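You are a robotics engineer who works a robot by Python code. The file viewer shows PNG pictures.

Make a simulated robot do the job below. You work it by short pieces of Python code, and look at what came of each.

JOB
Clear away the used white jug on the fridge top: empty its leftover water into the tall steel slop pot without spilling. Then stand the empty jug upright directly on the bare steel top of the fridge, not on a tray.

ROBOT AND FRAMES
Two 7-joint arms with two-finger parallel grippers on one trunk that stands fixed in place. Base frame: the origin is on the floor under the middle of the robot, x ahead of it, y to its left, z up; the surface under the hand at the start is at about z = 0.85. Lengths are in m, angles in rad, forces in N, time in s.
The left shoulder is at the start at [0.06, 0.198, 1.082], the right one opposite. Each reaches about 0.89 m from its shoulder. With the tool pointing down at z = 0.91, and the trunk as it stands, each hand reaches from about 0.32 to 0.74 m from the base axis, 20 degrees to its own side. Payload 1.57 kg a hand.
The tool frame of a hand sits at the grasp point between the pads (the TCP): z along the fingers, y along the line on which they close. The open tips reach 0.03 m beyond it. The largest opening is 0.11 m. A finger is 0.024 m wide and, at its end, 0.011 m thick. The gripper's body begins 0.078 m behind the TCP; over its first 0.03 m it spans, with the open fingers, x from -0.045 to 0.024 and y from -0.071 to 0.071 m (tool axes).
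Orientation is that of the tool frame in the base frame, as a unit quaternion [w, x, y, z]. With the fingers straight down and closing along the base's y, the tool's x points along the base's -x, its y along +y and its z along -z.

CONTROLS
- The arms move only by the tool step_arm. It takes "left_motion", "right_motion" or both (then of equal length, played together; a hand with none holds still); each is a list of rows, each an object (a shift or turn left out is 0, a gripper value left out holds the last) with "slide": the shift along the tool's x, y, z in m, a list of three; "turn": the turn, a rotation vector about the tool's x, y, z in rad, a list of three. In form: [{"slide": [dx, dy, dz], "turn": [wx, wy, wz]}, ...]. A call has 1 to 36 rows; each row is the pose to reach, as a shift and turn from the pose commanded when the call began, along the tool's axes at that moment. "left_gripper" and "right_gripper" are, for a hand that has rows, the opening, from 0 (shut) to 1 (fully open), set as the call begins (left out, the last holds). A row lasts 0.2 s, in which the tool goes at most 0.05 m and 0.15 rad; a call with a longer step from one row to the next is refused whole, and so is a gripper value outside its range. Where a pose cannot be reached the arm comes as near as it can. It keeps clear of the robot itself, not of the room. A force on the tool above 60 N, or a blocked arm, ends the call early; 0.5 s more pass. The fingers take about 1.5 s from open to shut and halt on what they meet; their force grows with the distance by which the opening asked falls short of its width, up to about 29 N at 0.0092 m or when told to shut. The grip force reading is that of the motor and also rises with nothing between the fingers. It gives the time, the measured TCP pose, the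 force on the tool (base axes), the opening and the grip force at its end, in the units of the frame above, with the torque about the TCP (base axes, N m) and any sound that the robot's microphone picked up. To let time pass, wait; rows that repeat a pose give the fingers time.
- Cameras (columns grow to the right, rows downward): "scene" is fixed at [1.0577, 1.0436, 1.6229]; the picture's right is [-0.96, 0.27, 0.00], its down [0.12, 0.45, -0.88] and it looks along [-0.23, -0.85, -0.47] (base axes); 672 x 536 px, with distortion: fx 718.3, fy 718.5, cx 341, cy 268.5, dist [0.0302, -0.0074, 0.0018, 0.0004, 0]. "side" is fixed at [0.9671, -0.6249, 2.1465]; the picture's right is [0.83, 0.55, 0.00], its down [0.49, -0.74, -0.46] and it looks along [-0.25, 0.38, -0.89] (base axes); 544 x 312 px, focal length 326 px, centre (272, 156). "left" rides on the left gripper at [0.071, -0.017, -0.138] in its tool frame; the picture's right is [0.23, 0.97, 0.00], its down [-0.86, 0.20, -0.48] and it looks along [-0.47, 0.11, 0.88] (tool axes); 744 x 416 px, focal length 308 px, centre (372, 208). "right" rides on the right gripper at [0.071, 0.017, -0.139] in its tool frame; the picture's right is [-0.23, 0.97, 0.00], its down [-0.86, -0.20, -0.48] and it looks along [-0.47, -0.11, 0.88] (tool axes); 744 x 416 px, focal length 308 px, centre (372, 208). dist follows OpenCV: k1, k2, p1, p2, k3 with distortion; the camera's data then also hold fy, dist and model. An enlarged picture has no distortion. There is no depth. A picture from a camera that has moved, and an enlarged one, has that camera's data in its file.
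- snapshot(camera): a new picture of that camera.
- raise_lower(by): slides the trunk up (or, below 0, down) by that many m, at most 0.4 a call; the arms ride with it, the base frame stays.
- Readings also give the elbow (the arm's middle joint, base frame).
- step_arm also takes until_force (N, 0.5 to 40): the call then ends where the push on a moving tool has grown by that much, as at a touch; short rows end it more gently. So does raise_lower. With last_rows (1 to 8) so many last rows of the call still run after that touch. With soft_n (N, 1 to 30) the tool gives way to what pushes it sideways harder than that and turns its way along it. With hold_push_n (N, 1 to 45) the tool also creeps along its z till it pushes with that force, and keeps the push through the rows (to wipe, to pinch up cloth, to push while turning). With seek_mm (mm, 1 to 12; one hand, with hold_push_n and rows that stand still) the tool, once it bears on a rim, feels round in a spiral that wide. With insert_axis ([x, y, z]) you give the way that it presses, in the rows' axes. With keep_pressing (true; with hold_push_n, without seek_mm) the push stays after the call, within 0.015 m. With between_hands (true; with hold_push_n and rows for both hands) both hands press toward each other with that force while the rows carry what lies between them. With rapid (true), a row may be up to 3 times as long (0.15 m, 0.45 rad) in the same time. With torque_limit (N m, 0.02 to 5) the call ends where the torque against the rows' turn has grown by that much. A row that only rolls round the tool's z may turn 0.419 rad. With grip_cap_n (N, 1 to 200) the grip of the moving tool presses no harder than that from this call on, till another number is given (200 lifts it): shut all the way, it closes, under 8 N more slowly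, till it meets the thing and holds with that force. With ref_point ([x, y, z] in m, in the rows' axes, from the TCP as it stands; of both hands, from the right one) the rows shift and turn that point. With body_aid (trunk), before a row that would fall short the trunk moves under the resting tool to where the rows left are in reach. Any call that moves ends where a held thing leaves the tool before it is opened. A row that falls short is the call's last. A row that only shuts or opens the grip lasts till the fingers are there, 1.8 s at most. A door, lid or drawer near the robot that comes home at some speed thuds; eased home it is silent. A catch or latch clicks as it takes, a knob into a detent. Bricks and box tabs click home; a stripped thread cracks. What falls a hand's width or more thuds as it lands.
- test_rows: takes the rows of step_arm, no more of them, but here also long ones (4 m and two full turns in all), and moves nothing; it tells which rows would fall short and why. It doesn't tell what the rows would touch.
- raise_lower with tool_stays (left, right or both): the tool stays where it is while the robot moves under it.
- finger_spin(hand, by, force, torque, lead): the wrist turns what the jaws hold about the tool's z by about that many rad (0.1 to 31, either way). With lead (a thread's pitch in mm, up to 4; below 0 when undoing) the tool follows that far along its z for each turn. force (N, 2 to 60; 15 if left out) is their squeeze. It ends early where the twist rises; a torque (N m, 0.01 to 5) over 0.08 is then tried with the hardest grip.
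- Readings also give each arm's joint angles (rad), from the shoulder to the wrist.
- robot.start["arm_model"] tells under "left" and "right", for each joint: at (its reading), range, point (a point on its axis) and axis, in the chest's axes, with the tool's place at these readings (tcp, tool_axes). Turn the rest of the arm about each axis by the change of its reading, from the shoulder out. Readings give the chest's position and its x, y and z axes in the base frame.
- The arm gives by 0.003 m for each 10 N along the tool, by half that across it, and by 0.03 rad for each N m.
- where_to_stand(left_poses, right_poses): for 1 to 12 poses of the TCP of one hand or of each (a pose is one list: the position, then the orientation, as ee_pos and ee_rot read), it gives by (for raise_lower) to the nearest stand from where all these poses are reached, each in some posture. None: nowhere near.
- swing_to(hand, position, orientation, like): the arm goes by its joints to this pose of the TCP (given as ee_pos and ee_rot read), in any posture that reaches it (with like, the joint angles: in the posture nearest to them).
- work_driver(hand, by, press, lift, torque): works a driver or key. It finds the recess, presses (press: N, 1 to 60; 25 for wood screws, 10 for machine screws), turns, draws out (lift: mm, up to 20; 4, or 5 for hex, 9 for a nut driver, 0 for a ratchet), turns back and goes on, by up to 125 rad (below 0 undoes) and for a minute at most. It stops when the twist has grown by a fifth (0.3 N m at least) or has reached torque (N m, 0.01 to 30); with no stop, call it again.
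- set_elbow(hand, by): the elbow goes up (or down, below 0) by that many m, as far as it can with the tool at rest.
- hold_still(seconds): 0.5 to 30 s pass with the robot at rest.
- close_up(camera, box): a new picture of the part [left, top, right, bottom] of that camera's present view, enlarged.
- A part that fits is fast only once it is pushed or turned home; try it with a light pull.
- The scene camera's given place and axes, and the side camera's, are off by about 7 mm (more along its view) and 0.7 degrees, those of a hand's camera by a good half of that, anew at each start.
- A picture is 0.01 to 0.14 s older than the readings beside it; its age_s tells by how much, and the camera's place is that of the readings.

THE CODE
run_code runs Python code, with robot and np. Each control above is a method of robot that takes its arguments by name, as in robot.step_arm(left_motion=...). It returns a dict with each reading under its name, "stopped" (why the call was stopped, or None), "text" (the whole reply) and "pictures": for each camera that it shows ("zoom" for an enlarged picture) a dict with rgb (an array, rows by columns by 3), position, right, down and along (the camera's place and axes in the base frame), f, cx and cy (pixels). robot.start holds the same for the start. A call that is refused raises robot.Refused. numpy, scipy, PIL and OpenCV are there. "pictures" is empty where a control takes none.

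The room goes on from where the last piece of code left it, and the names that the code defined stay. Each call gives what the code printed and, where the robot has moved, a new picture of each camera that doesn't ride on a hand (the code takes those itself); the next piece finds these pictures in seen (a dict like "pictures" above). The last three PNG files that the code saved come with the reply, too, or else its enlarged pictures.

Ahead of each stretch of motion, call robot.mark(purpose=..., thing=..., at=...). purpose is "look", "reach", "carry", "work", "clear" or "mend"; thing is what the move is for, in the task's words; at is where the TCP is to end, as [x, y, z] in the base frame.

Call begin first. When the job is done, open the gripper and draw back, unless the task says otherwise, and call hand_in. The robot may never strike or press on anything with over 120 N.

Request:
begin()

```text
The code runs in /workdir/runs/start0.
time: 0.0
left_ee_pos: [0.5497, 0.1988, 1.0849]
left_ee_rot: [0.001, 0.0, 1.0, 0.0]
left_wrist_force: [0.5, -0.4, 0.2]
left_ft_torque: [-0.01, 0.03, -0.02]
left_grip_width: 0.1097
left_gripper_force: 0.1
left_joint angles: [-0.506, 0.456, -0.473, 1.36, -0.15, 1.398, 0.101]
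left_elbow: [0.2101, 0.2253, 1.3502]
right_ee_pos: [0.5485, -0.1985, 1.0854]
right_ee_rot: [0.0, 0.001, 1.0, 0.001]
right_wrist_force: [0.5, -0.2, 0.0]
right_ft_torque: [0.04, 0.0, 0.0]
right_grip_width: 0.1106
right_gripper_force: 0.1
right_joint angles: [-0.391, 0.433, -0.304, 1.36, -0.225, 1.408, 0.152]
right_elbow: [0.2116, -0.2424, 1.35]
trunk travel left (down, up): [-0.53, 0.06]
chest position: [0.0003, -0.0002, 1.0819]
chest axes: [[1.0, 0.0, -0.002], [0.0, 1.0, 0.0], [0.002, 0.0, 1.0]]
at 0 s; pictures: scene, side
```

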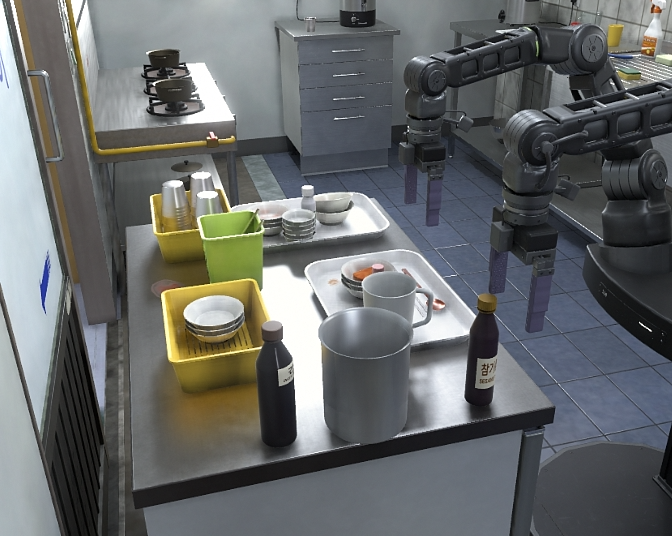

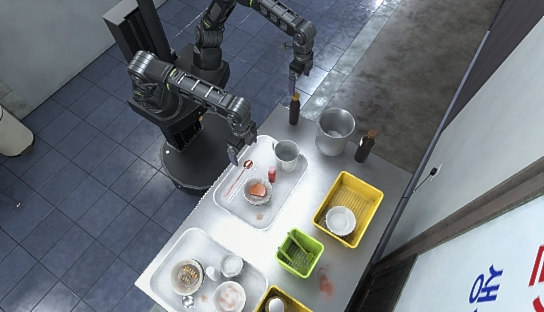

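```python
from PIL import Image
import cv2
print(robot.start.keys())
for k,v in robot.start['pictures'].items():
    print(k,{a:b for a,b in v.items() if a!='rgb'})
print(robot.start['arm_model'])
P={}
P['s0']=robot.start['pictures']['scene'];P['d0']=robot.start['pictures']['side']
def save(p,n): Image.fromarray(p['rgb']).save(n+'.png')
r=robot.close_up(camera='scene',box=[290,230,510,450]); P['s1']=r['pictures']['zoom']; save(P['s1'],'s1')
r=robot.close_up(camera='side',box=[240,90,390,200]); P['d1']=r['pictures']['zoom']; save(P['d1'],'d1')
r=robot.snapshot(camera='left'); P['l0']=r['pictures']['left']; save(P['l0'],'l0')
for k in ['s1','d1','l0']:
    print(k,P[k]['rgb'].shape,{a:b for a,b in P[k].items() if a!='rgb'})
```

```text
dict_keys(['stopped', 'text', 'time', 'left_ee_pos', 'left_ee_rot', 'left_wrist_force', 'left_ft_torque', 'left_grip_width', 'left_gripper_force', 'left_joint angles', 'left_elbow', 'right_ee_pos', 'right_ee_rot', 'right_wrist_force', 'right_ft_torque', 'right_grip_width', 'right_gripper_force', 'right_joint angles', 'right_elbow', 'trunk travel left (down, up)', 'chest position', 'chest axes', 'pictures', 'arm_model'])
scene {'position': array([1.0577, 1.0436, 1.6229]), 'right': array([-0.9642,  0.2651,  0.    ]), 'down': array([ 0.1248,  0.4538, -0.8823]), 'along': array([-0.2339, -0.8508, -0.4706]), 'f': 718.3, 'cx': 341.0, 'cy': 268.5, 'fy': 718.5, 'dist': array([ 0.0302, -0.0074,  0.0018,  0.0004,  0.    ]), 'model': 'radial', 'age_s': 0.066}
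right {'position': array([ 0.4773, -0.1826,  1.2249]), 'right': array([0.227 , 0.9739, 0.0016]), 'down': array([ 0.855 , -0.2001,  0.4784]), 'along': array([ 0.4663, -0.1072, -0.8781]), 'f': 308.1, 'cx': 372.0, 'cy': 208.0, 'age_s': 0.031}
left {'position': array([0.4781, 0.1818, 1.2226]), 'right': array([-2.274e-01,  9.738e-01, -5.000e-04]), 'down': array([0.8554, 0.1999, 0.4778]), 'along': array([ 0.4654,  0.1082, -0.8785]), 'f': 308.1, 'cx': 372.0, 'cy': 208.0, 'age_s': 0.027}
side {'position': array([ 0.9671, -0.6249,  2.1465]), 'right': array([0.8343, 0.5513, 0.    ]), 'down': array([ 0.4892, -0.7404, -0.4609]), 'along': array([-0.2541,  0.3846, -0.8874]), 'f': 325.8, 'cx': 272.0, 'cy': 156.0, 'age_s': 0.1}
{'left': {'at': [-0.50702, 0.45483, -0.47264, 1.35891, -0.15027, 1.39836, 0.1014], 'range': [[-2.25147, 2.25147], [-1.46608, 2.05949], [-2.56563, 2.56563], [0.03491, 2.56563], [-2.86234, 2.86234], [-1.41372, 1.41372], [-3.00197, 3.00197]], 'point': [[0.0582, 0.1435, -0.1502], [0.0579, 0.1985, 0.0003], [0.0932, 0.2084, 0.0852], [0.2088, 0.2271, 0.2697], [0.3205, 0.2212, 0.2869], [0.5439, 0.1985, 0.2487], [0.5442, 0.1985, 0.1787]], 'axis': [[-0.0018, 0.3429, 0.9394], [0.4861, 0.8212, -0.2988], [-0.3822, -0.1077, -0.9178], [0.0751, 0.9863, -0.1471], [-0.9808, 0.0997, 0.1677], [0.1012, 0.9949, 0.0005], [-0.004, -0.0001, 1.0]], 'slides': [False, False, False, False, False, False, False], 'tcp': [0.5449, 0.1985, 0.0057], 'tool_axes': [[-1.0, -0.0001, -0.004], [-0.0001, 1.0, 0.0001], [0.004, 0.0001, -1.0]]}, 'right': {'at': [-0.39008, 0.43371, -0.30351, 1.35891, -0.22497, 1.409, 0.15149], 'range': [[-2.25147, 2.25147], [-1.46608, 2.05949], [-2.56563, 2.56563], [0.03491, 2.56563], [-2.86234, 2.86234], [-1.41372, 1.41372], [-3.00197, 3.00197]], 'point': [[0.0582, -0.1434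, -0.1502], [0.0579, -0.1984, 0.0004], [0.0936, -0.2133, 0.0843], [0.21, -0.2412, 0.2672], [0.3214, -0.2324, 0.285], [0.5438, -0.1984, 0.249], [0.544, -0.1984, 0.179]], 'axis': [[0.0018, 0.3429, -0.9394], [-0.3809, 0.8688, 0.3164], [0.3868, -0.161, 0.908], [-0.1125, 0.969, 0.2198], [0.9762, 0.1491, -0.1578], [-0.151, 0.9885, -0.0005], [0.0035, 0.0, -1.0]], 'slides': [False, False, False, False, False, False, False], 'tcp': [0.5446, -0.1984, 0.006], 'tool_axes': [[-1.0, -0.0001, -0.0035], [-0.0001, 1.0, 0.0], [0.0035, 0.0, -1.0]]}}
s1 (538, 672, 3) {'position': array([1.0577, 1.0436, 1.6229]), 'right': array([-0.9642,  0.2651,  0.    ]), 'down': array([ 0.1248,  0.4538, -0.8823]), 'along': array([-0.2339, -0.8508, -0.4706]), 'f': 1760.2, 'cx': 191.7, 'cy': 94.3, 'age_s': 0.066}
d1 (312, 544, 3) {'position': array([ 0.9671, -0.6249,  2.1465]), 'right': array([0.8343, 0.5513, 0.    ]), 'down': array([ 0.4892, -0.7404, -0.4609]), 'along': array([-0.2541,  0.3846, -0.8874]), 'f': 924.2, 'cx': 150.0, 'cy': 187.2, 'age_s': 0.1}
l0 (416, 744, 3) {'position': array([0.4781, 0.1818, 1.2226]), 'right': array([-2.274e-01,  9.738e-01, -5.000e-04]), 'down': array([0.8554, 0.1999, 0.4778]), 'along': array([ 0.4654,  0.1082, -0.8785]), 'f': 308.1, 'cx': 372.0, 'cy': 208.0, 'age_s': 0.027}
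at 0 s; pictures: s1.png, d1.png, l0.png
```

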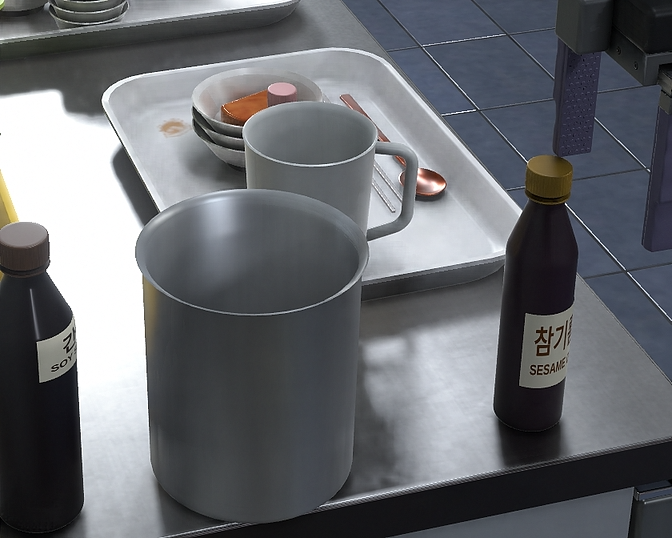

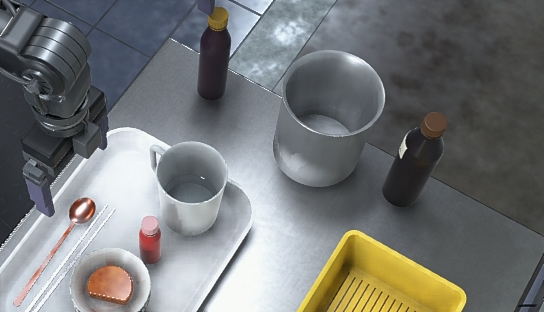

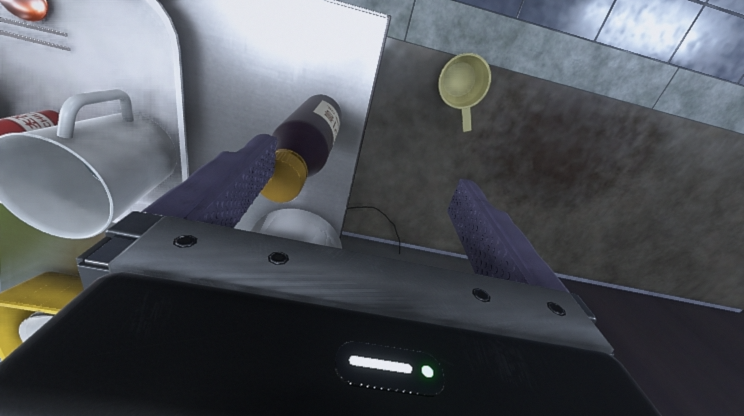

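```python
r=robot.snapshot(camera='right'); P['r0']=r['pictures']['right']; save(P['r0'],'r0')
r=robot.close_up(camera='side',box=[255,130,325,180]); P['d2']=r['pictures']['zoom']; save(P['d2'],'d2')
r=robot.close_up(camera='scene',box=[345,255,455,345]); P['s2']=r['pictures']['zoom']; save(P['s2'],'s2')
for k in ['r0','d2','s2']:
    print(k,P[k]['rgb'].shape,{a:b for a,b in P[k].items() if a!='rgb'})
```

```text
r0 (416, 744, 3) {'position': array([ 0.4773, -0.1826,  1.2249]), 'right': array([0.227 , 0.9739, 0.0016]), 'down': array([ 0.855 , -0.2001,  0.4784]), 'along': array([ 0.4663, -0.1072, -0.8781]), 'f': 308.1, 'cx': 372.0, 'cy': 208.0, 'age_s': 0.031}
d2 (312, 544, 3) {'position': array([ 0.9671, -0.6249,  2.1465]), 'right': array([0.8343, 0.5513, 0.    ]), 'down': array([ 0.4892, -0.7404, -0.4609]), 'along': array([-0.2541,  0.3846, -0.8874]), 'f': 2033.2, 'cx': 159.7, 'cy': 162.2, 'age_s': 0.1}
s2 (538, 672, 3) {'position': array([1.0577, 1.0436, 1.6229]), 'right': array([-0.9642,  0.2651,  0.    ]), 'down': array([ 0.1248,  0.4538, -0.8823]), 'along': array([-0.2339, -0.8508, -0.4706]), 'f': 4295.2, 'cx': -16.3, 'cy': 80.7, 'age_s': 0.066}
at 0 s; pictures: r0.png, d2.png, s2.png
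```

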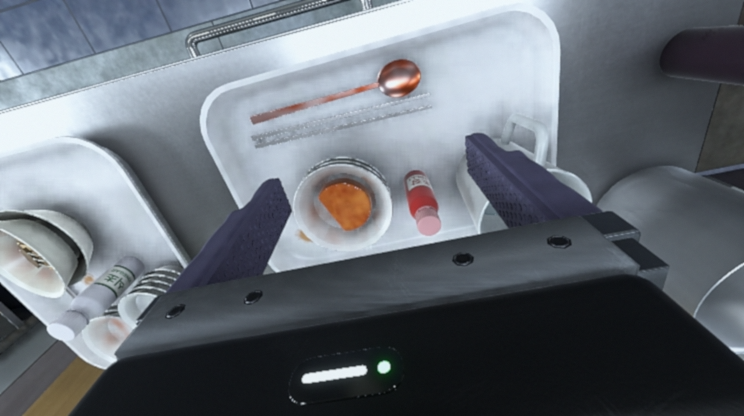

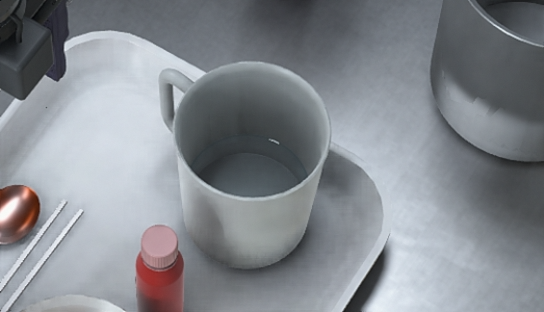

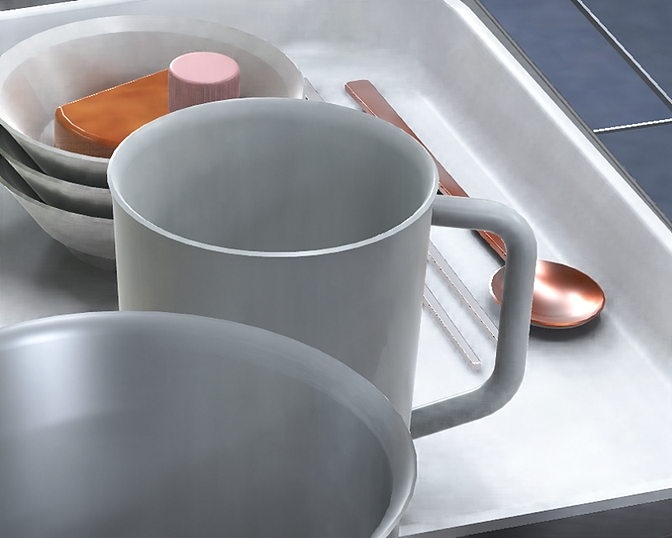

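```python
from scipy.optimize import least_squares
from scipy.spatial.transform import Rotation as Rot
def ray(p,u,v):
    x=(u-p['cx'])/p['f']; y=(v-p['cy'])/p.get('fy',p['f'])
    if 'dist' in p and p['dist'] is not None:
        K=np.array([[p['f'],0,p['cx']],[0,p['fy'],p['cy']],[0,0,1]])
        x,y=cv2.undistortPoints(np.array([[[u,v]]],float),K,np.array(p['dist'])).ravel()
    d=p['along']+x*p['right']+y*p['down']
    return np.array(p['position']),d/np.linalg.norm(d)
def onz(p,u,v,z):
    o,d=ray(p,u,v); return o+d*(z-o[2])/d[2]
def proj(p,X):
    X=np.atleast_2d(X)-p['position']
    z=X@p['along'];x=X@p['right']/z;y=X@p['down']/z
    if 'dist' in p and p['dist'] is not None:
        k1,k2,p1,p2,k3=p['dist'];r2=x*x+y*y;f=1+k1*r2+k2*r2*r2+k3*r2**3
        x,y=x*f+2*p1*x*y+p2*(r2+2*x*x),y*f+p1*(r2+2*y*y)+2*p2*x*y
    return np.stack([x*p['f']+p['cx'],y*p.get('fy',p['f'])+p['cy']],1)
def tri(obs):
    A=np.zeros((3,3));b=np.zeros(3);L=[]
    for k,u,v in obs:
        o,d=ray(P[k],u,v);M=np.eye(3)-np.outer(d,d);A+=M;b+=M@o;L.append((o,M))
    X=np.linalg.solve(A,b)
    return X.round(4),[round(float(np.linalg.norm(M@(X-o))),4) for o,M in L]
def circ(obs,x0):
    def res(q):
        return [np.linalg.norm(onz(P[k],u,v,q[2])[:2]-q[:2])-q[3] for k in obs for u,v in obs[k]]
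    s=least_squares(res,x0); return s.x.round(4),np.round(s.fun,4)
def circz(k,pts,z):
    X=np.array([onz(P[k],u,v,z)[:2] for u,v in pts])
    s=least_squares(lambda q:np.linalg.norm(X-q[:2],axis=1)-q[2],[*X.mean(0),.05]);return s.x.round(4),np.abs(s.fun).max().round(4)
jr={'s2':[(107,176),(140,128),(200,104),(272,96),(350,108),(410,136),(439,178),(415,221),(350,249),(272,257),(190,245),(130,216)],
'd2':[(174,130),(190,90),(220,67),(250,61),(290,71),(320,98),(331,135),(318,172),(290,193),(255,201),(215,192),(185,165)],
'l0':[(30,132),(60,141),(90,166),(108,195),(111,218),(100,235),(75,238),(40,230),(10,210)]}
print(circ(jr,[.68,.0,1.0,.05]))
for k in jr:
    for z in (.96,.98,1.0): print(k,z,circz(k,jr[k],z))
pr={'s1':[(135,252),(160,211),(205,193),(252,188),(310,197),(350,218),(369,251),(350,287),(305,310),(255,316),(200,308),(155,284)],
'd1':[(283,92),(293,64),(312,52),(335,50),(362,59),(380,77),(385,98),(378,120),(360,133),(337,137),(310,130),(290,113)]}
print(circ(pr,[.72,.2,1.05,.08]))
for k in pr:
    for z in (1.02,1.04,1.06): print(k,z,circz(k,pr[k],z))
print('sesame cap',tri([('s1',549,164),('d1',218,13),('l0',282,178)]))
print('soy cap',tri([('s1',22,235),('d1',435,122)]))
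print('pink cap',tri([('s2',204,66),('d2',159,240),('r0',429,225)]))
print('corner',tri([('s0',555,407),('d1',170,38),('l0',390,16)]))
print('spoon',tri([('s2',548,293),('d2',12,214),('r0',400,78)]))
print('corner2',tri([('s0',133,491),('d0',413,175)]))
```

```text
(array([ 0.6645, -0.063 ,  0.9677,  0.0512]), array([-0.0034, -0.007 , -0.0067, -0.0039, -0.0013,  0.0019,  0.005 ,
        0.0058,  0.0052,  0.0042,  0.0025,  0.    , -0.0034, -0.003 ,
        0.0002,  0.0021,  0.0032,  0.0039,  0.0043,  0.0039,  0.002 ,
        0.0005, -0.0013, -0.0032,  0.0079,  0.0031, -0.0071, -0.0138,
       -0.0127, -0.0064, -0.002 ,  0.0073,  0.0124]))
s2 0.96 (array([ 0.6571, -0.0702,  0.0518]), np.float64(0.0009))
s2 0.98 (array([ 0.6692, -0.0366,  0.0502]), np.float64(0.0009))
s2 1.0 (array([ 0.6813, -0.003 ,  0.0487]), np.float64(0.0009))
d2 0.96 (array([ 0.6656, -0.0567,  0.0522]), np.float64(0.0008))
d2 0.98 (array([ 0.6706, -0.0663,  0.0513]), np.float64(0.0008))
d2 1.0 (array([ 0.6757, -0.0758,  0.0505]), np.float64(0.0008))
l0 0.96 (array([ 0.6671, -0.0857,  0.0551]), np.float64(0.0023))
l0 0.98 (array([ 0.6527, -0.0654,  0.0509]), np.float64(0.0021))
l0 1.0 (array([ 0.6383, -0.045 ,  0.0467]), np.float64(0.0019))
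(array([0.776 , 0.1465, 1.0109, 0.0749]), array([-0.005 , -0.0041, -0.0028, -0.0005,  0.0021,  0.0035,  0.0036,
        0.0017,  0.0009, -0.001 , -0.0033, -0.0057, -0.0036, -0.0037,
       -0.0019, -0.0011,  0.0009,  0.0027,  0.003 ,  0.0051,  0.0047,
        0.0037,  0.0015, -0.0007]))
s1 1.02 (array([0.7757, 0.1606, 0.0727]), np.float64(0.0008))
s1 1.04 (array([0.7851, 0.1899, 0.0703]), np.float64(0.0007))
s1 1.06 (array([0.7944, 0.2192, 0.0679]), np.float64(0.0007))
d1 1.02 (array([0.7815, 0.14  , 0.0749]), np.float64(0.0013))
d1 1.04 (array([0.7848, 0.1264, 0.0736]), np.float64(0.0012))
d1 1.06 (array([0.7881, 0.1128, 0.0723]), np.float64(0.0012))
sesame cap (array([0.5702, 0.1483, 1.0426]), [0.0007, 0.0065, 0.0066])
soy cap (array([0.923 , 0.1542, 1.0498]), [0.0039, 0.0039])
pink cap (array([ 0.6541, -0.1587,  0.9537]), [0.003, 0.0039, 0.0041])
corner (array([0.4541, 0.2014, 0.839 ]), [0.0048, 0.0073, 0.0068])
spoon (array([ 0.5244, -0.1561,  0.8446]), [0.0026, 0.0058, 0.0042])
corner2 (array([1.1531, 0.2063, 0.8354]), [0.0082, 0.0082])
at 0 s; pictures: none, as the robot has not moved
```

```python
def zoom(cam,box,name):
    r=robot.close_up(camera=cam,box=box); P[name]=r['pictures']['zoom']; P[name]['cam']=cam; save(P[name],name); return P[name]
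for k in P: P[k]['cam']={'s':'scene','d':'side','l':'left','r':'right'}[k[0]]
zoom('scene',[370,90,520,240],'s3')
zoom('scene',[450,160,650,345],'s4')
r=robot.close_up(camera='side',box=[110,90,430,312]); P['d3']=r['pictures']['zoom'];P['d3']['cam']='side'
def ortho(p,z,name,xr=(0.4,1.2),yr=(-1.0,0.3),s=800):
    xs=np.arange(xr[1],xr[0],-1/s);ys=np.arange(yr[1],yr[0],-1/s)
    X,Y=np.meshgrid(xs,ys,indexing='ij')
    uv=proj(p,np.stack([X.ravel(),Y.ravel(),np.full(X.size,z)],1)).reshape(*X.shape,2).astype(np.float32)
    im=cv2.remap(p['rgb'],uv[...,0],uv[...,1],cv2.INTER_CUBIC)
    for x in np.arange(np.ceil(xr[0]*10)/10,xr[1],.1):
        i=int((xr[1]-x)*s);cv2.line(im,(0,i),(im.shape[1],i),(255,0,0),1);cv2.putText(im,'%.1f'%x,(2,i-2),0,.45,(255,255,0),1)
    for y in np.arange(np.ceil(yr[0]*10)/10,yr[1],.1):
        i=int((yr[1]-y)*s);cv2.line(im,(i,0),(i,im.shape[0]),(255,0,0),1);cv2.putText(im,'%.1f'%y,(i+2,12),0,.45,(255,255,0),1)
    Image.fromarray(im).save(name+'.png')
ortho(P['d3'],0.84,'ortho')
```

```text
at 0 s; pictures: s3.png, s4.png, ortho.png
```

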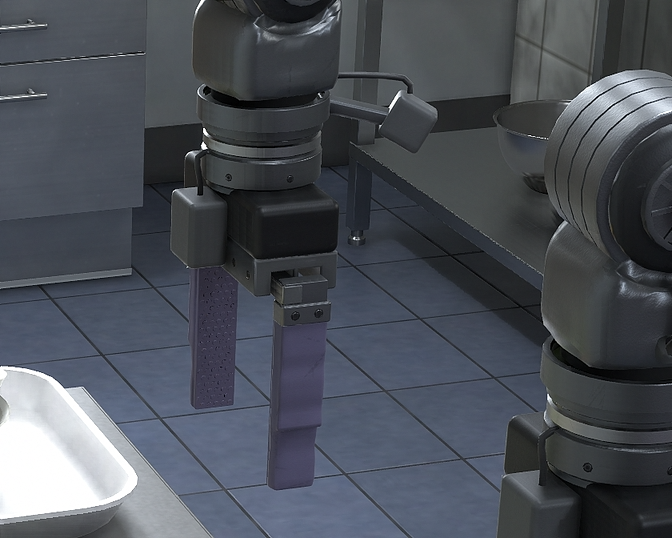

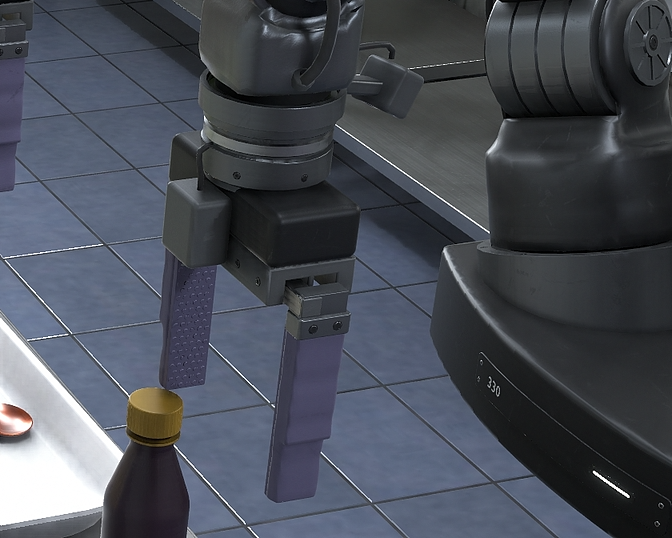

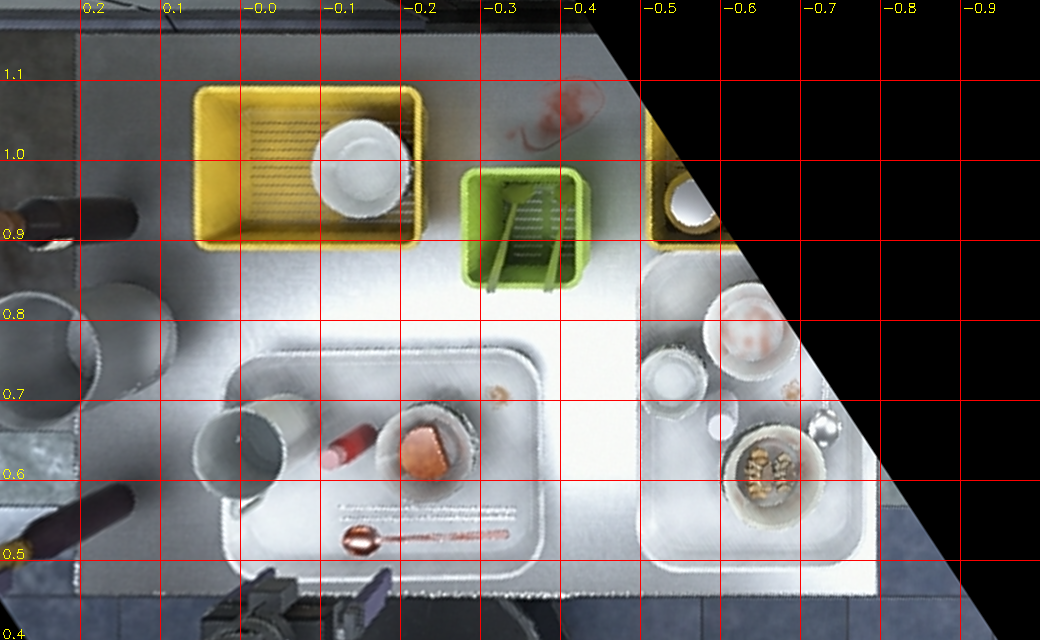

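```python
def up(name,f=2,out=None):
    im=Image.fromarray(P[name]['rgb']);im=im.resize((im.width*f,im.height*f),Image.BICUBIC);im.save((out or name)+'.png')
zoom('side',[215,125,305,177],'d4');up('d4')
zoom('side',[262,78,352,130],'d5');up('d5')
zoom('side',[300,102,400,166],'d6');up('d6')
```

```text
at 0 s; pictures: d4.png, d5.png, d6.png
```

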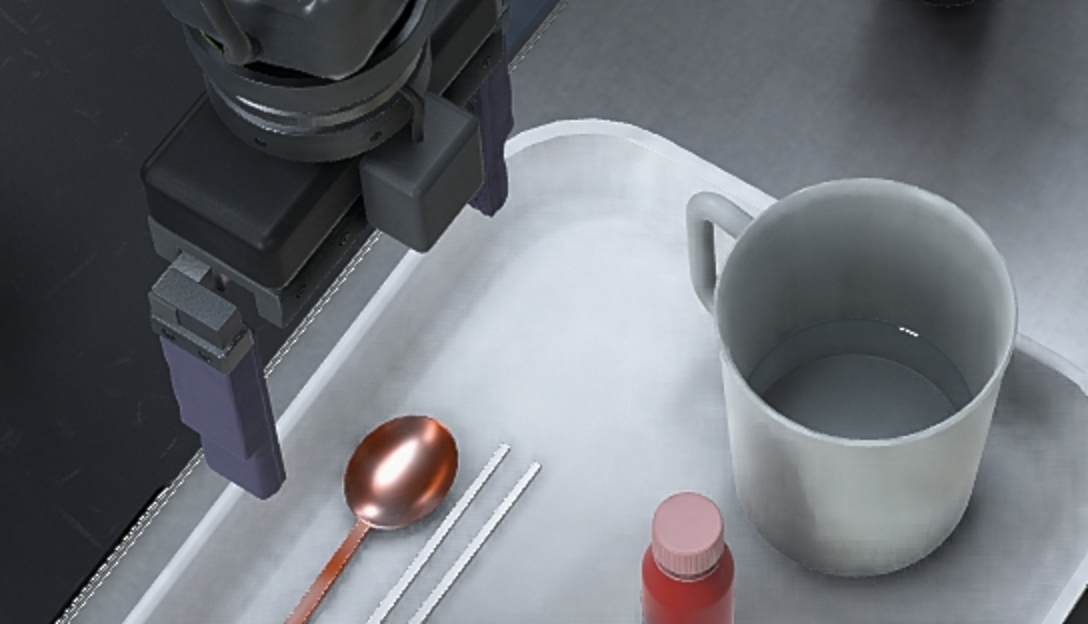

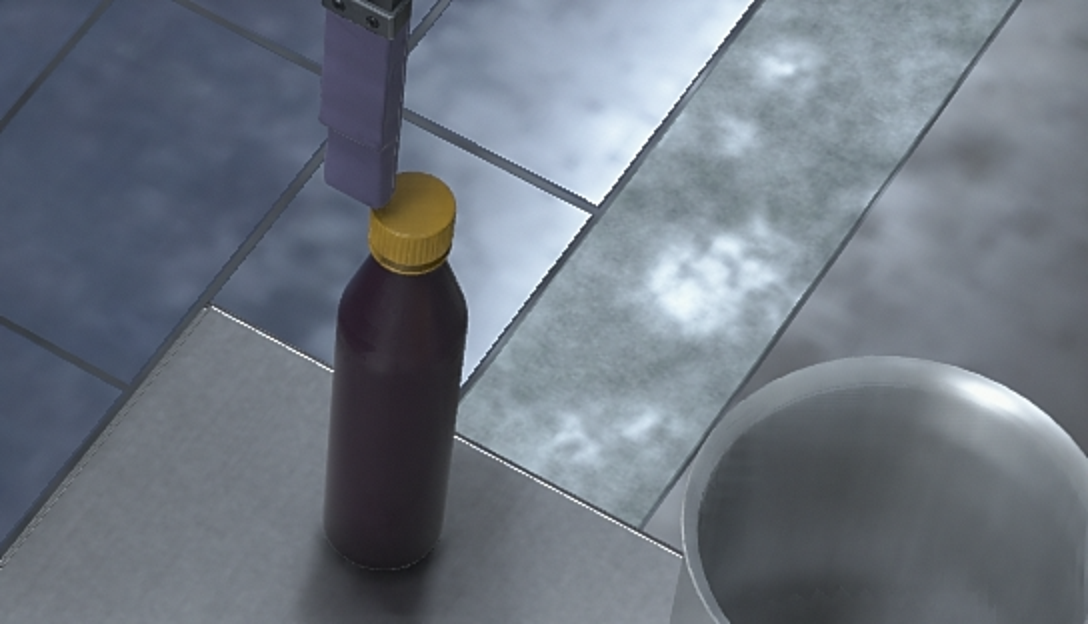

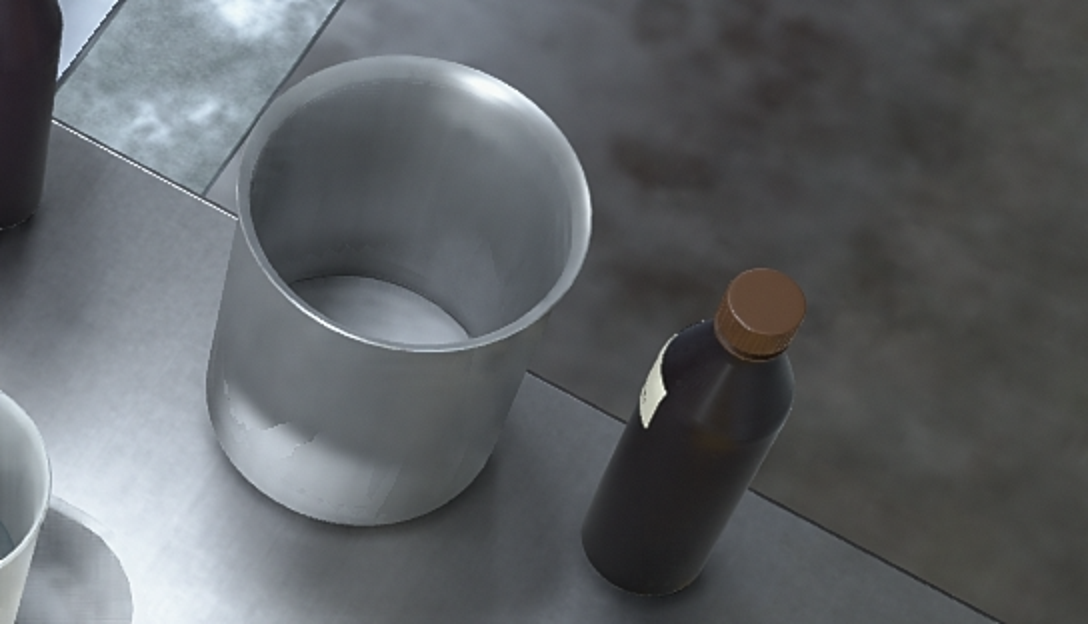

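```python
zoom('left',[0,70,300,250],'l1')
zoom('right',[380,90,640,240],'r1')
zoom('left',[200,0,420,220],'l2')
```

```text
at 0 s; pictures: l1.png, r1.png, l2.png
```

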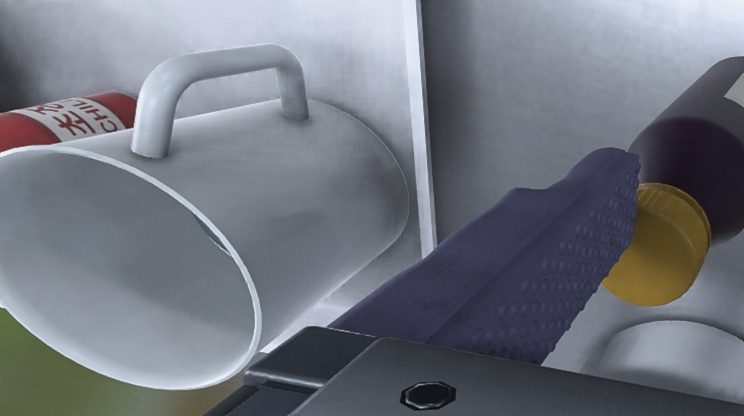

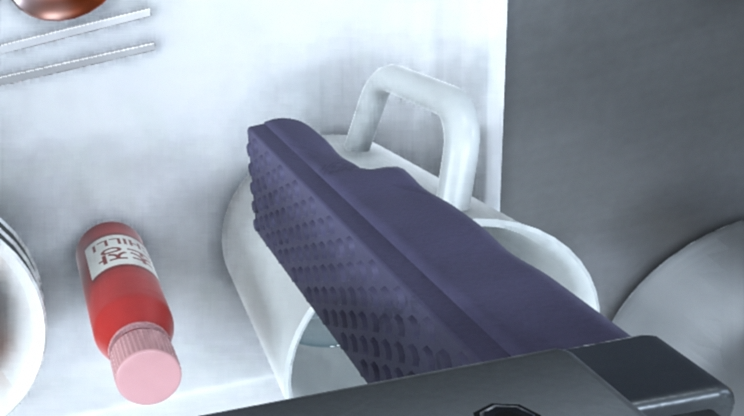

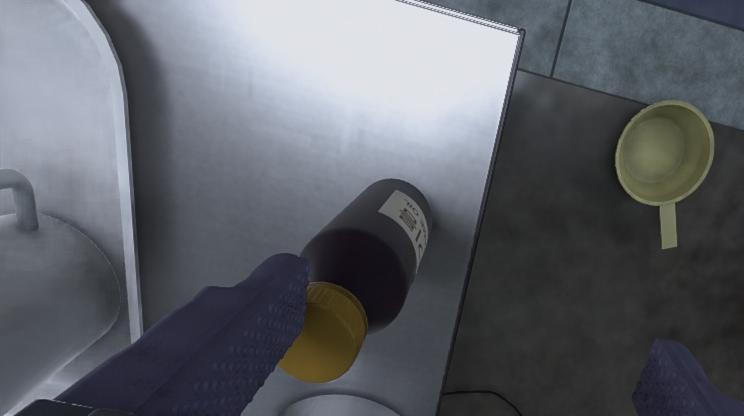

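```python
def Rq(q): return Rot.from_quat([q[1],q[2],q[3],q[0]]).as_matrix()
def qR(R):
    q=Rot.from_matrix(R).as_quat();return [float(q[3]),float(q[0]),float(q[1]),float(q[2])]
S=robot.start
def tp(h,v): return np.array(S[h+'_ee_pos'])+Rq(S[h+'_ee_rot'])@np.array(v)
cams=['scene','side','left','right']
def corr(p,c):
    M=np.stack([p['right'],p['down'],p['along']],1)
    M2=M@Rot.from_rotvec(c[3:]).as_matrix()
    q=dict(p);q['position']=p['position']+M@c[:3];q['right'],q['down'],q['along']=M2.T;return q
known=[('s3',213.5,406,tp('right',[0,-.055,.03])),('s3',292,487,tp('right',[0,.066,.03])),
('s4',184,386.5,tp('left',[0,-.055,.03])),('s4',294.5,499,tp('left',[0,.066,.03])),
('d4',236/2,483/2,tp('right',[0,-.066,.03])),('d5',354/2,197/2,tp('left',[0,-.066,.03]))]
feats={'ses':[('s1',549,164),('s4',155,400),('d5',413/2,205/2),('l2',318,342)],
'soy':[('s1',22,234),('d6',767/2,301/2)],
'pink':[('s2',204,67),('d4',688/2,523/2),('r1',148,376)],
'corner':[('s0',555,407),('d5',209/2,306/2),('l2',522,32)],
'chop1':[('d4',506/2,446/2),('r1',150,12)],
'chop2':[('d4',538/2,465/2),('r1',154,47),('s2',478,364)],
'corner2':[('s0',133,491),('d0',413,175)],
}
jr={'s2':jr['s2'],
'd4':[(a/2,b/2) for a,b in [(716,300),(740,235),(790,195),(865,178),(940,197),(995,245),(1018,315),(995,385),(945,427),(870,445),(795,428),(738,375)]],
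'l1':[(50,145),(100,153),(150,175),(200,211),(235,253),(256,295),(262,335),(245,370),(190,390),(130,382),(70,358),(20,321)],
'r1':[(480,218),(530,226),(570,251),(595,287),(300,325),(287,375)]}
pr={'s1':pr['s1'],'d6':[(a/2,b/2) for a,b in [(237,195),(262,120),(325,72),(410,55),(500,78),(568,135),(593,210),(565,290),(505,337),(425,352),(335,331),(265,272)]]}
fk=list(feats)
x0=np.concatenate([np.zeros(24)]+[tri(feats[k])[0] for k in fk]+[[.66,-.06,.97,.051],[.776,.147,1.01,.074]])
def res(x,verbose=False):
    C={c:x[6*i:6*i+6] for i,c in enumerate(cams)}
    Q={k:corr(p,C[p['cam']]) for k,p in P.items()}
    out=[]
    for c in cams:
        s=1 if c in('scene','side') else .55
        out+=list(C[c][:3]/(np.array([.004,.004,.007])*s))+list(C[c][3:]/(.008*s))
    def pe(k,u,v,X,sg):
        o,d=ray(Q[k],u,v);e=(X-o)-d*((X-o)@d)
        if verbose: print(k,(e*1000).round(1))
        return list(e/sg)
    for k,u,v,X in known: out+=pe(k,u,v,X,.0012)
    for i,f in enumerate(fk):
        if verbose: print(f,x[24+3*i:27+3*i].round(4))
        for k,u,v in feats[f]: out+=pe(k,u,v,x[24+3*i:27+3*i],{'d0':.004,'s0':.002}.get(k,.001))
    for obs,q in((jr,x[-8:-4]),(pr,x[-4:])):
        e=[np.linalg.norm(onz(Q[k],u,v,q[2])[:2]-q[:2])-q[3] for k in obs for u,v in obs[k]]
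        if verbose: print(q.round(4),(np.array(e)*1000).round(1))
        out+=list(np.array(e)/.001)
    return np.array(out)
s=least_squares(res,x0,loss='soft_l1');res(s.x,True)
C={c:s.x[6*i:6*i+6] for i,c in enumerate(cams)};print({c:v.round(4) for c,v in C.items()})
Q={k:corr(p,C[p['cam']]) for k,p in P.items()}
```

```text
s3 [-0.1 -0.4  0.9]
s3 [-0.2 -0.3  0.8]
s4 [-0.3  0.3 -0.1]
s4 [ 0.1  0.3 -0.5]
d4 [ 0.4 -0.1 -0.2]
d5 [0.3 0.3 0.1]
ses [0.5669 0.1444 1.0497]
s1 [-0.5  0.7 -0.7]
s4 [-0.5  0.2  0.1]
d5 [ 0.2  0.  -0. ]
l2 [ 0.9 -1.4  0.7]
soy [0.9172 0.1445 1.0597]
s1 [-0.1  0.   0. ]
d6 [ 0.1 -0.  -0. ]
pink [ 0.6486 -0.1638  0.9661]
s2 [ 0.   0.  -0.1]
d4 [-0.2 -0.3 -0.1]
r1 [0.2 0.2 0.1]
corner [0.4511 0.1968 0.8469]
s0 [ 1.2 -1.5  0.7]
d5 [ 0.6 -0.  -0.2]
l2 [-1.2  0.3  0.1]
chop1 [ 0.5456 -0.1306  0.8549]
d4 [0.1 0.2 0.1]
r1 [-0.1 -0.2 -0.1]
chop2 [ 0.5596 -0.1304  0.8543]
d4 [-0.1  0.1  0.1]
r1 [-0.6  0.2 -0.1]
s2 [ 0.7 -0.3  0. ]
corner2 [1.1463 0.1961 0.8455]
s0 [ 0.1 -0.   0. ]
d0 [-0.5  0.  -0.1]
[ 0.6579 -0.0676  0.9773  0.0517] [ 0.2 -0.3  0.3  1.2  0.3 -0.2  0.3  0.2  0.1  0.4  0.5  0.6 -0.5  0.1
 -0.   0.  -0.3 -0.5 -0.1  0.1 -0.  -0.1 -0.1 -1.2  0.1  0.4  0.1 -0.2
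 -1.2 -1.   0.1  0.7  0.1 -0.7 -0.  -0.2  0.4  0.2 -0.2  0.1  0.3 -0.4]
[0.7694 0.1378 1.0188 0.0749] [-0.4  0.4  0.3  0.4  0.1 -0.2 -0.1 -0.1  1.4  1.  -0.1 -1.7  0.1 -0.9
 -1.4 -0.1  0.5  0.8 -0.1 -1.1 -0.2  0.1  0.6  0.1]
{'scene': array([ 0.001 , -0.0008, -0.0034,  0.0104, -0.0002,  0.0116]), 'side': array([-0.0022, -0.0006,  0.0001,  0.0023, -0.0069,  0.0013]), 'left': array([ 0.0007,  0.0021, -0.0035,  0.0008,  0.0051, -0.0011]), 'right': array([-0.0003,  0.0012, -0.0015,  0.0001, -0.0006,  0.0006])}
at 0 s; pictures: none, as the robot has not moved
```

```python
P0=P; P=Q
def zoom(cam,box,name):
    r=robot.close_up(camera=cam,box=box); p=r['pictures']['zoom']; p['cam']=cam; P0[name]=p; P[name]=corr(p,C[cam]); save(p,name); return P[name]
def snap(cam,name):
    r=robot.snapshot(camera=cam); p=r['pictures'][cam]; p['cam']=cam; P0[name]=p; P[name]=corr(p,C[cam]); save(p,name); return P[name]
J=np.array([.6579,-.0676]);POT=np.array([.7694,.1378]);ZP=1.019
def sil(k,u,v,c=J):
    o,d=ray(P[k],u,v);t=((c-o[:2])@d[:2])/(d[:2]@d[:2]);X=o+t*d
    return round(float(np.linalg.norm(X[:2]-c)),4),round(float(X[2]),4)
for a in [('s2',113,210),('s2',116,260),('s2',119,308),('s2',431,230),('s2',423,300),('s2',413,400),('l1',300,314),('l1',350,277),('l1',390,246),('r1',235,285),('r1',260,340),('r1',280,385),('d4',726/2,400/2),('d4',735/2,480/2),('d4',995/2,410/2),('d4',975/2,480/2)]: print(a,sil(*a))
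print('bottom',[np.linalg.norm(onz(P[k],u,v,.855)[:2]-J).round(4) for k,u,v in [('d4',850/2,576/2),('d4',780/2,552/2),('d4',930/2,553/2),('l1',360,120),('l1',400,166),('r1',228,205)]])
print('handle top root',tri([('l1',150,152),('s2',433,211),('d4',748/2,226/2)]))
print('handle bottom root',tri([('l1',295,114),('s2',410,425),('r1',357,147)]))
print('handle top corner',tri([('l1',172,76),('s2',512,222),('r1',458,108),('d4',704/2,207/2)]))
print('handle bot corner',tri([('l1',280,58),('s2',500,393),('r1',385,80)]))
# water line
for z in np.arange(.85,.91,.01): print(round(z,3),np.linalg.norm(onz(P['d4'],860/2,319/2,z)[:2]-J).round(4),np.linalg.norm(onz(P['d4'],860/2,355/2,z)[:2]-J).round(4))
print('tray edge',[onz(P[k],u,v,z).round(3) for z in (.865,.875) for k,u,v in [('l2',132,170),('l2',142,330),('r1',506,20),('r1',503,200),('d4',700/2,157/2),('d4',1050/2,348/2),('s1',420,273)]])
print('tray front',[onz(P[k],u,v,z).round(3) for z in (.865,.875) for k,u,v in [('r0',400,35),('d4',350/2,328/2),('s1',450,128)]])
print('ses',sil('s1',503,280,np.array([.5669,.1444])),sil('s1',578,260,np.array([.5669,.1444])))
print('pot',sil('s1',148,400,POT),sil('s1',356,400,POT))
print('chilli',sil('d4',642/2,590/2,np.array([.6486,-.1638])),sil('d4',735/2,590/2,np.array([.6486,-.1638])))
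ortho(P['d3'],0.872,'ortho')
```

```text
('s2', 113, 210) (0.0499, 0.9642)
('s2', 116, 260) (0.0489, 0.946)
('s2', 119, 308) (0.0479, 0.9284)
('s2', 431, 230) (0.0501, 0.9599)
('s2', 423, 300) (0.0485, 0.9344)
('s2', 413, 400) (0.0467, 0.8971)
('l1', 300, 314) (0.0464, 0.9318)
('l1', 350, 277) (0.0453, 0.8929)
('l1', 390, 246) (0.0437, 0.8546)
('r1', 235, 285) (0.0452, 0.8654)
('r1', 260, 340) (0.0477, 0.9163)
('r1', 280, 385) (0.0495, 0.9503)
('d4', 363.0, 200.0) (0.0475, 0.9093)
('d4', 367.5, 240.0) (0.0441, 0.8439)
('d4', 497.5, 205.0) (0.048, 0.9164)
('d4', 487.5, 240.0) (0.0443, 0.8583)
bottom [np.float64(0.0437), np.float64(0.044), np.float64(0.0436), np.float64(0.0435), np.float64(0.0429), np.float64(0.0445)]
handle top root (array([ 0.6064, -0.056 ,  0.964 ]), [0.0019, 0.0025, 0.0038])
handle bottom root (array([ 0.6125, -0.0586,  0.8828]), [0.0008, 0.0008, 0.0001])
handle top corner (array([ 0.5811, -0.0528,  0.9537]), [0.0011, 0.0021, 0.0021, 0.001])
handle bot corner (array([ 0.5839, -0.0523,  0.8944]), [0.0016, 0.0013, 0.0007])
0.85 0.065 0.0497
0.86 0.0596 0.0444
0.87 0.0542 0.0391
0.88 0.0488 0.0338
0.89 0.0434 0.0285
0.9 0.038 0.0232
0.91 0.0326 0.0179
tray edge [array([ 0.572, -0.008,  0.865]), array([ 0.675, -0.007,  0.865]), array([0.58 , 0.008, 0.865]), array([0.659, 0.011, 0.865]), array([0.54 , 0.007, 0.865]), array([0.694, 0.01 , 0.865]), array([ 0.581, -0.02 ,  0.865]), array([ 0.57 , -0.003,  0.875]), array([ 0.67 , -0.002,  0.875]), array([0.577, 0.002, 0.875]), array([0.654, 0.005, 0.875]), array([0.544, 0.002, 0.875]), array([0.696, 0.005, 0.875]), array([ 0.587, -0.006,  0.875])]
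tray front [array([ 0.48 , -0.154,  0.865]), array([ 0.472, -0.126,  0.865]), array([ 0.465, -0.233,  0.865]), array([ 0.48 , -0.154,  0.875]), array([ 0.476, -0.13 ,  0.875]), array([ 0.473, -0.216,  0.875])]
ses (0.024, 0.9573) (0.0242, 0.9799)
pot (0.0687, 0.9011) (0.0703, 0.9033)
chilli (0.016, 0.9139) (0.0162, 0.9126)
at 0 s; pictures: ortho.png
```

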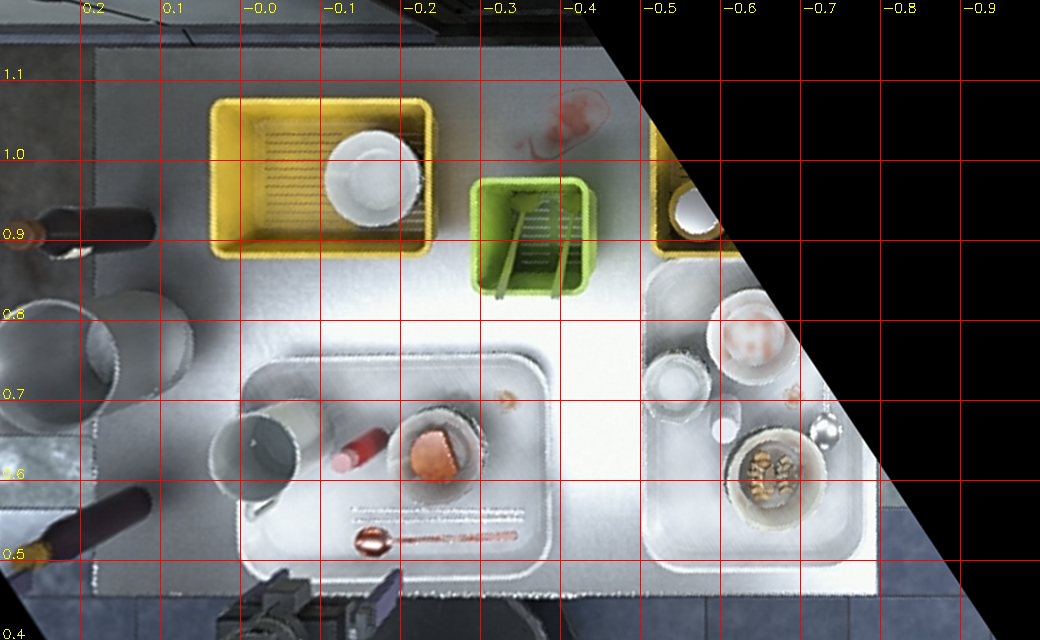

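```python
hd=np.array([np.cos(np.radians(169)),np.sin(np.radians(169)),0]);hn=np.cross([0,0,1],hd)
def onplane(k,u,v,X0,n):
    o,d=ray(P[k],u,v);return o+d*((X0-o)@n)/(d@n)
J3=np.array([*J,0])
HO=[]
for u,v in [(470,197),(505,204),(528,222),(538,250),(532,320),(524,380),(505,405),(470,421),(415,437)]:
    X=onplane('s2',u,v,J3,hn);HO.append([(X-J3)@hd,X[2]])
HO=np.array(HO);print(HO.round(4))
Rr=Rq(S['right_ee_rot']);pr0=np.array(S['right_ee_pos'])
for u,v in [(437,112),(416,152),(382,133),(402,91)]:
    print('cam housing',(Rr.T@(onplane('s3',u,v,pr0+[0,.02,0],np.array([0,1,0]))-pr0)).round(3))
for u,v in [(190,268),(172,250),(190,205),(225,265)]:
    print('box',(Rr.T@(onplane('s3',u,v,pr0+[.045,0,0],np.array([1,0,0]))-pr0)).round(3))
for u,v,y in [(257,296,.06),(337,287,.06),(300,326,.071),(300,430,.071),(300,305,.071)]:
    print('body',(Rr.T@(onplane('s3',u,v,pr0+[0,y,0],np.array([0,1,0]))-pr0)).round(3))
def Rz(a): return Rot.from_rotvec([0,0,a]).as_matrix()
def Rx(a): return Rot.from_rotvec([a,0,0]).as_matrix()
def toolR(psi,p):
    z=np.array([np.cos(p),0,-np.sin(p)]);y=np.array([0,1.,0]);return Rz(psi)@np.stack([np.cross(y,z),y,z],1)
rad=np.radians
for psi in (0,5,8):
  for p in (20,25,30):
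    R=toolR(rad(psi),rad(p));G=np.array([*J,.933])
    Hp=np.array([J3+hd*r+[0,0,z] for r,z in HO]);T=(Hp-G)@R
    i=T[:,2].argmin();print(psi,p,T[i].round(4),'chilli',((np.array([.6486,-.1638,.94])-G)@R).round(3))
AM=S['arm_model']['right']
def fk(q,ch=np.array(S['chest position']),ca=np.array(S['chest axes']).T):
    R=np.eye(3);t=np.zeros(3);pts=[]
    for i in range(7):
        p=np.array(AM['point'][i]);a=np.array(AM['axis'][i]);pts.append(R@p+t)
        Ri=Rot.from_rotvec(a/np.linalg.norm(a)*(q[i]-AM['at'][i])).as_matrix()
        t=R@(p-Ri@p)+t;R=R@Ri
    return ch+ca@(R@np.array(AM['tcp'])+t),ca@R@np.array(AM['tool_axes']).T,ch+np.array(pts)@ca.T
def ik(q,p,R):
    q=np.array(q,float)
    for it in range(30):
        p0,R0,_=fk(q);e=np.r_[p-p0,.3*Rot.from_matrix(R@R0.T).as_rotvec()]
        if np.linalg.norm(e)<1e-4:break
        Jm=np.zeros((6,7))
        for i in range(7):
            d=q.copy();d[i]+=1e-4;p1,R1,_=fk(d);Jm[:,i]=np.r_[p1-p0,.3*Rot.from_matrix(R1@R0.T).as_rotvec()]/1e-4
        q+=Jm.T@np.linalg.solve(Jm@Jm.T+1e-4*np.eye(6),e)
    return q
q0=np.array(S['right_joint angles']);print(fk(q0)[:2])
```

```text
[[0.063  0.9657]
 [0.0744 0.9625]
 [0.082  0.9555]
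 [0.0858 0.9451]
 [0.0851 0.9193]
 [0.0836 0.8969]
 [0.0778 0.8877]
 [0.0666 0.8823]
 [0.0487 0.8773]]
cam housing [ 0.091  0.02  -0.155]
cam housing [ 0.081  0.02  -0.134]
cam housing [ 0.06   0.02  -0.146]
cam housing [ 0.07   0.02  -0.168]
box [-0.045  0.019 -0.082]
box [-0.045 -0.009 -0.083]
box [-0.045  0.016 -0.116]
box [-0.045  0.069 -0.1  ]
body [-0.023  0.06  -0.078]
body [ 0.022  0.06  -0.078]
body [-0.002  0.071 -0.063]
body [ 0.001  0.071 -0.004]
body [-0.003  0.071 -0.075]
0 20 [ 0.0064  0.0157 -0.0834] chilli [-0.003 -0.096 -0.011]
0 25 [ 0.0136  0.0157 -0.0825] chilli [-0.002 -0.096 -0.011]
0 30 [ 0.0208  0.0157 -0.081 ] chilli [-0.001 -0.096 -0.012]
5 20 [ 0.0058  0.0226 -0.0818] chilli [-0.001 -0.095 -0.019]
5 25 [ 0.0129  0.0226 -0.081 ] chilli [ 0.001 -0.095 -0.019]
5 30 [ 0.0199  0.0226 -0.0796] chilli [ 0.003 -0.095 -0.019]
8 20 [ 0.0054  0.0267 -0.0806] chilli [ 0.001 -0.094 -0.024]
8 25 [ 0.0124  0.0267 -0.0798] chilli [ 0.003 -0.094 -0.023]
8 30 [ 0.0193  0.0267 -0.0785] chilli [ 0.005 -0.094 -0.023]
(array([ 0.54486243, -0.19842802,  1.08686829]), array([[-1.00000551e+00, -2.93378965e-05,  2.29003906e-03],
       [-2.91528306e-05,  1.00000000e+00,  8.05502950e-05],
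       [-2.29004143e-03,  8.08329892e-05, -1.00000550e+00]]))
at 0 s; pictures: none, as the robot has not moved
```

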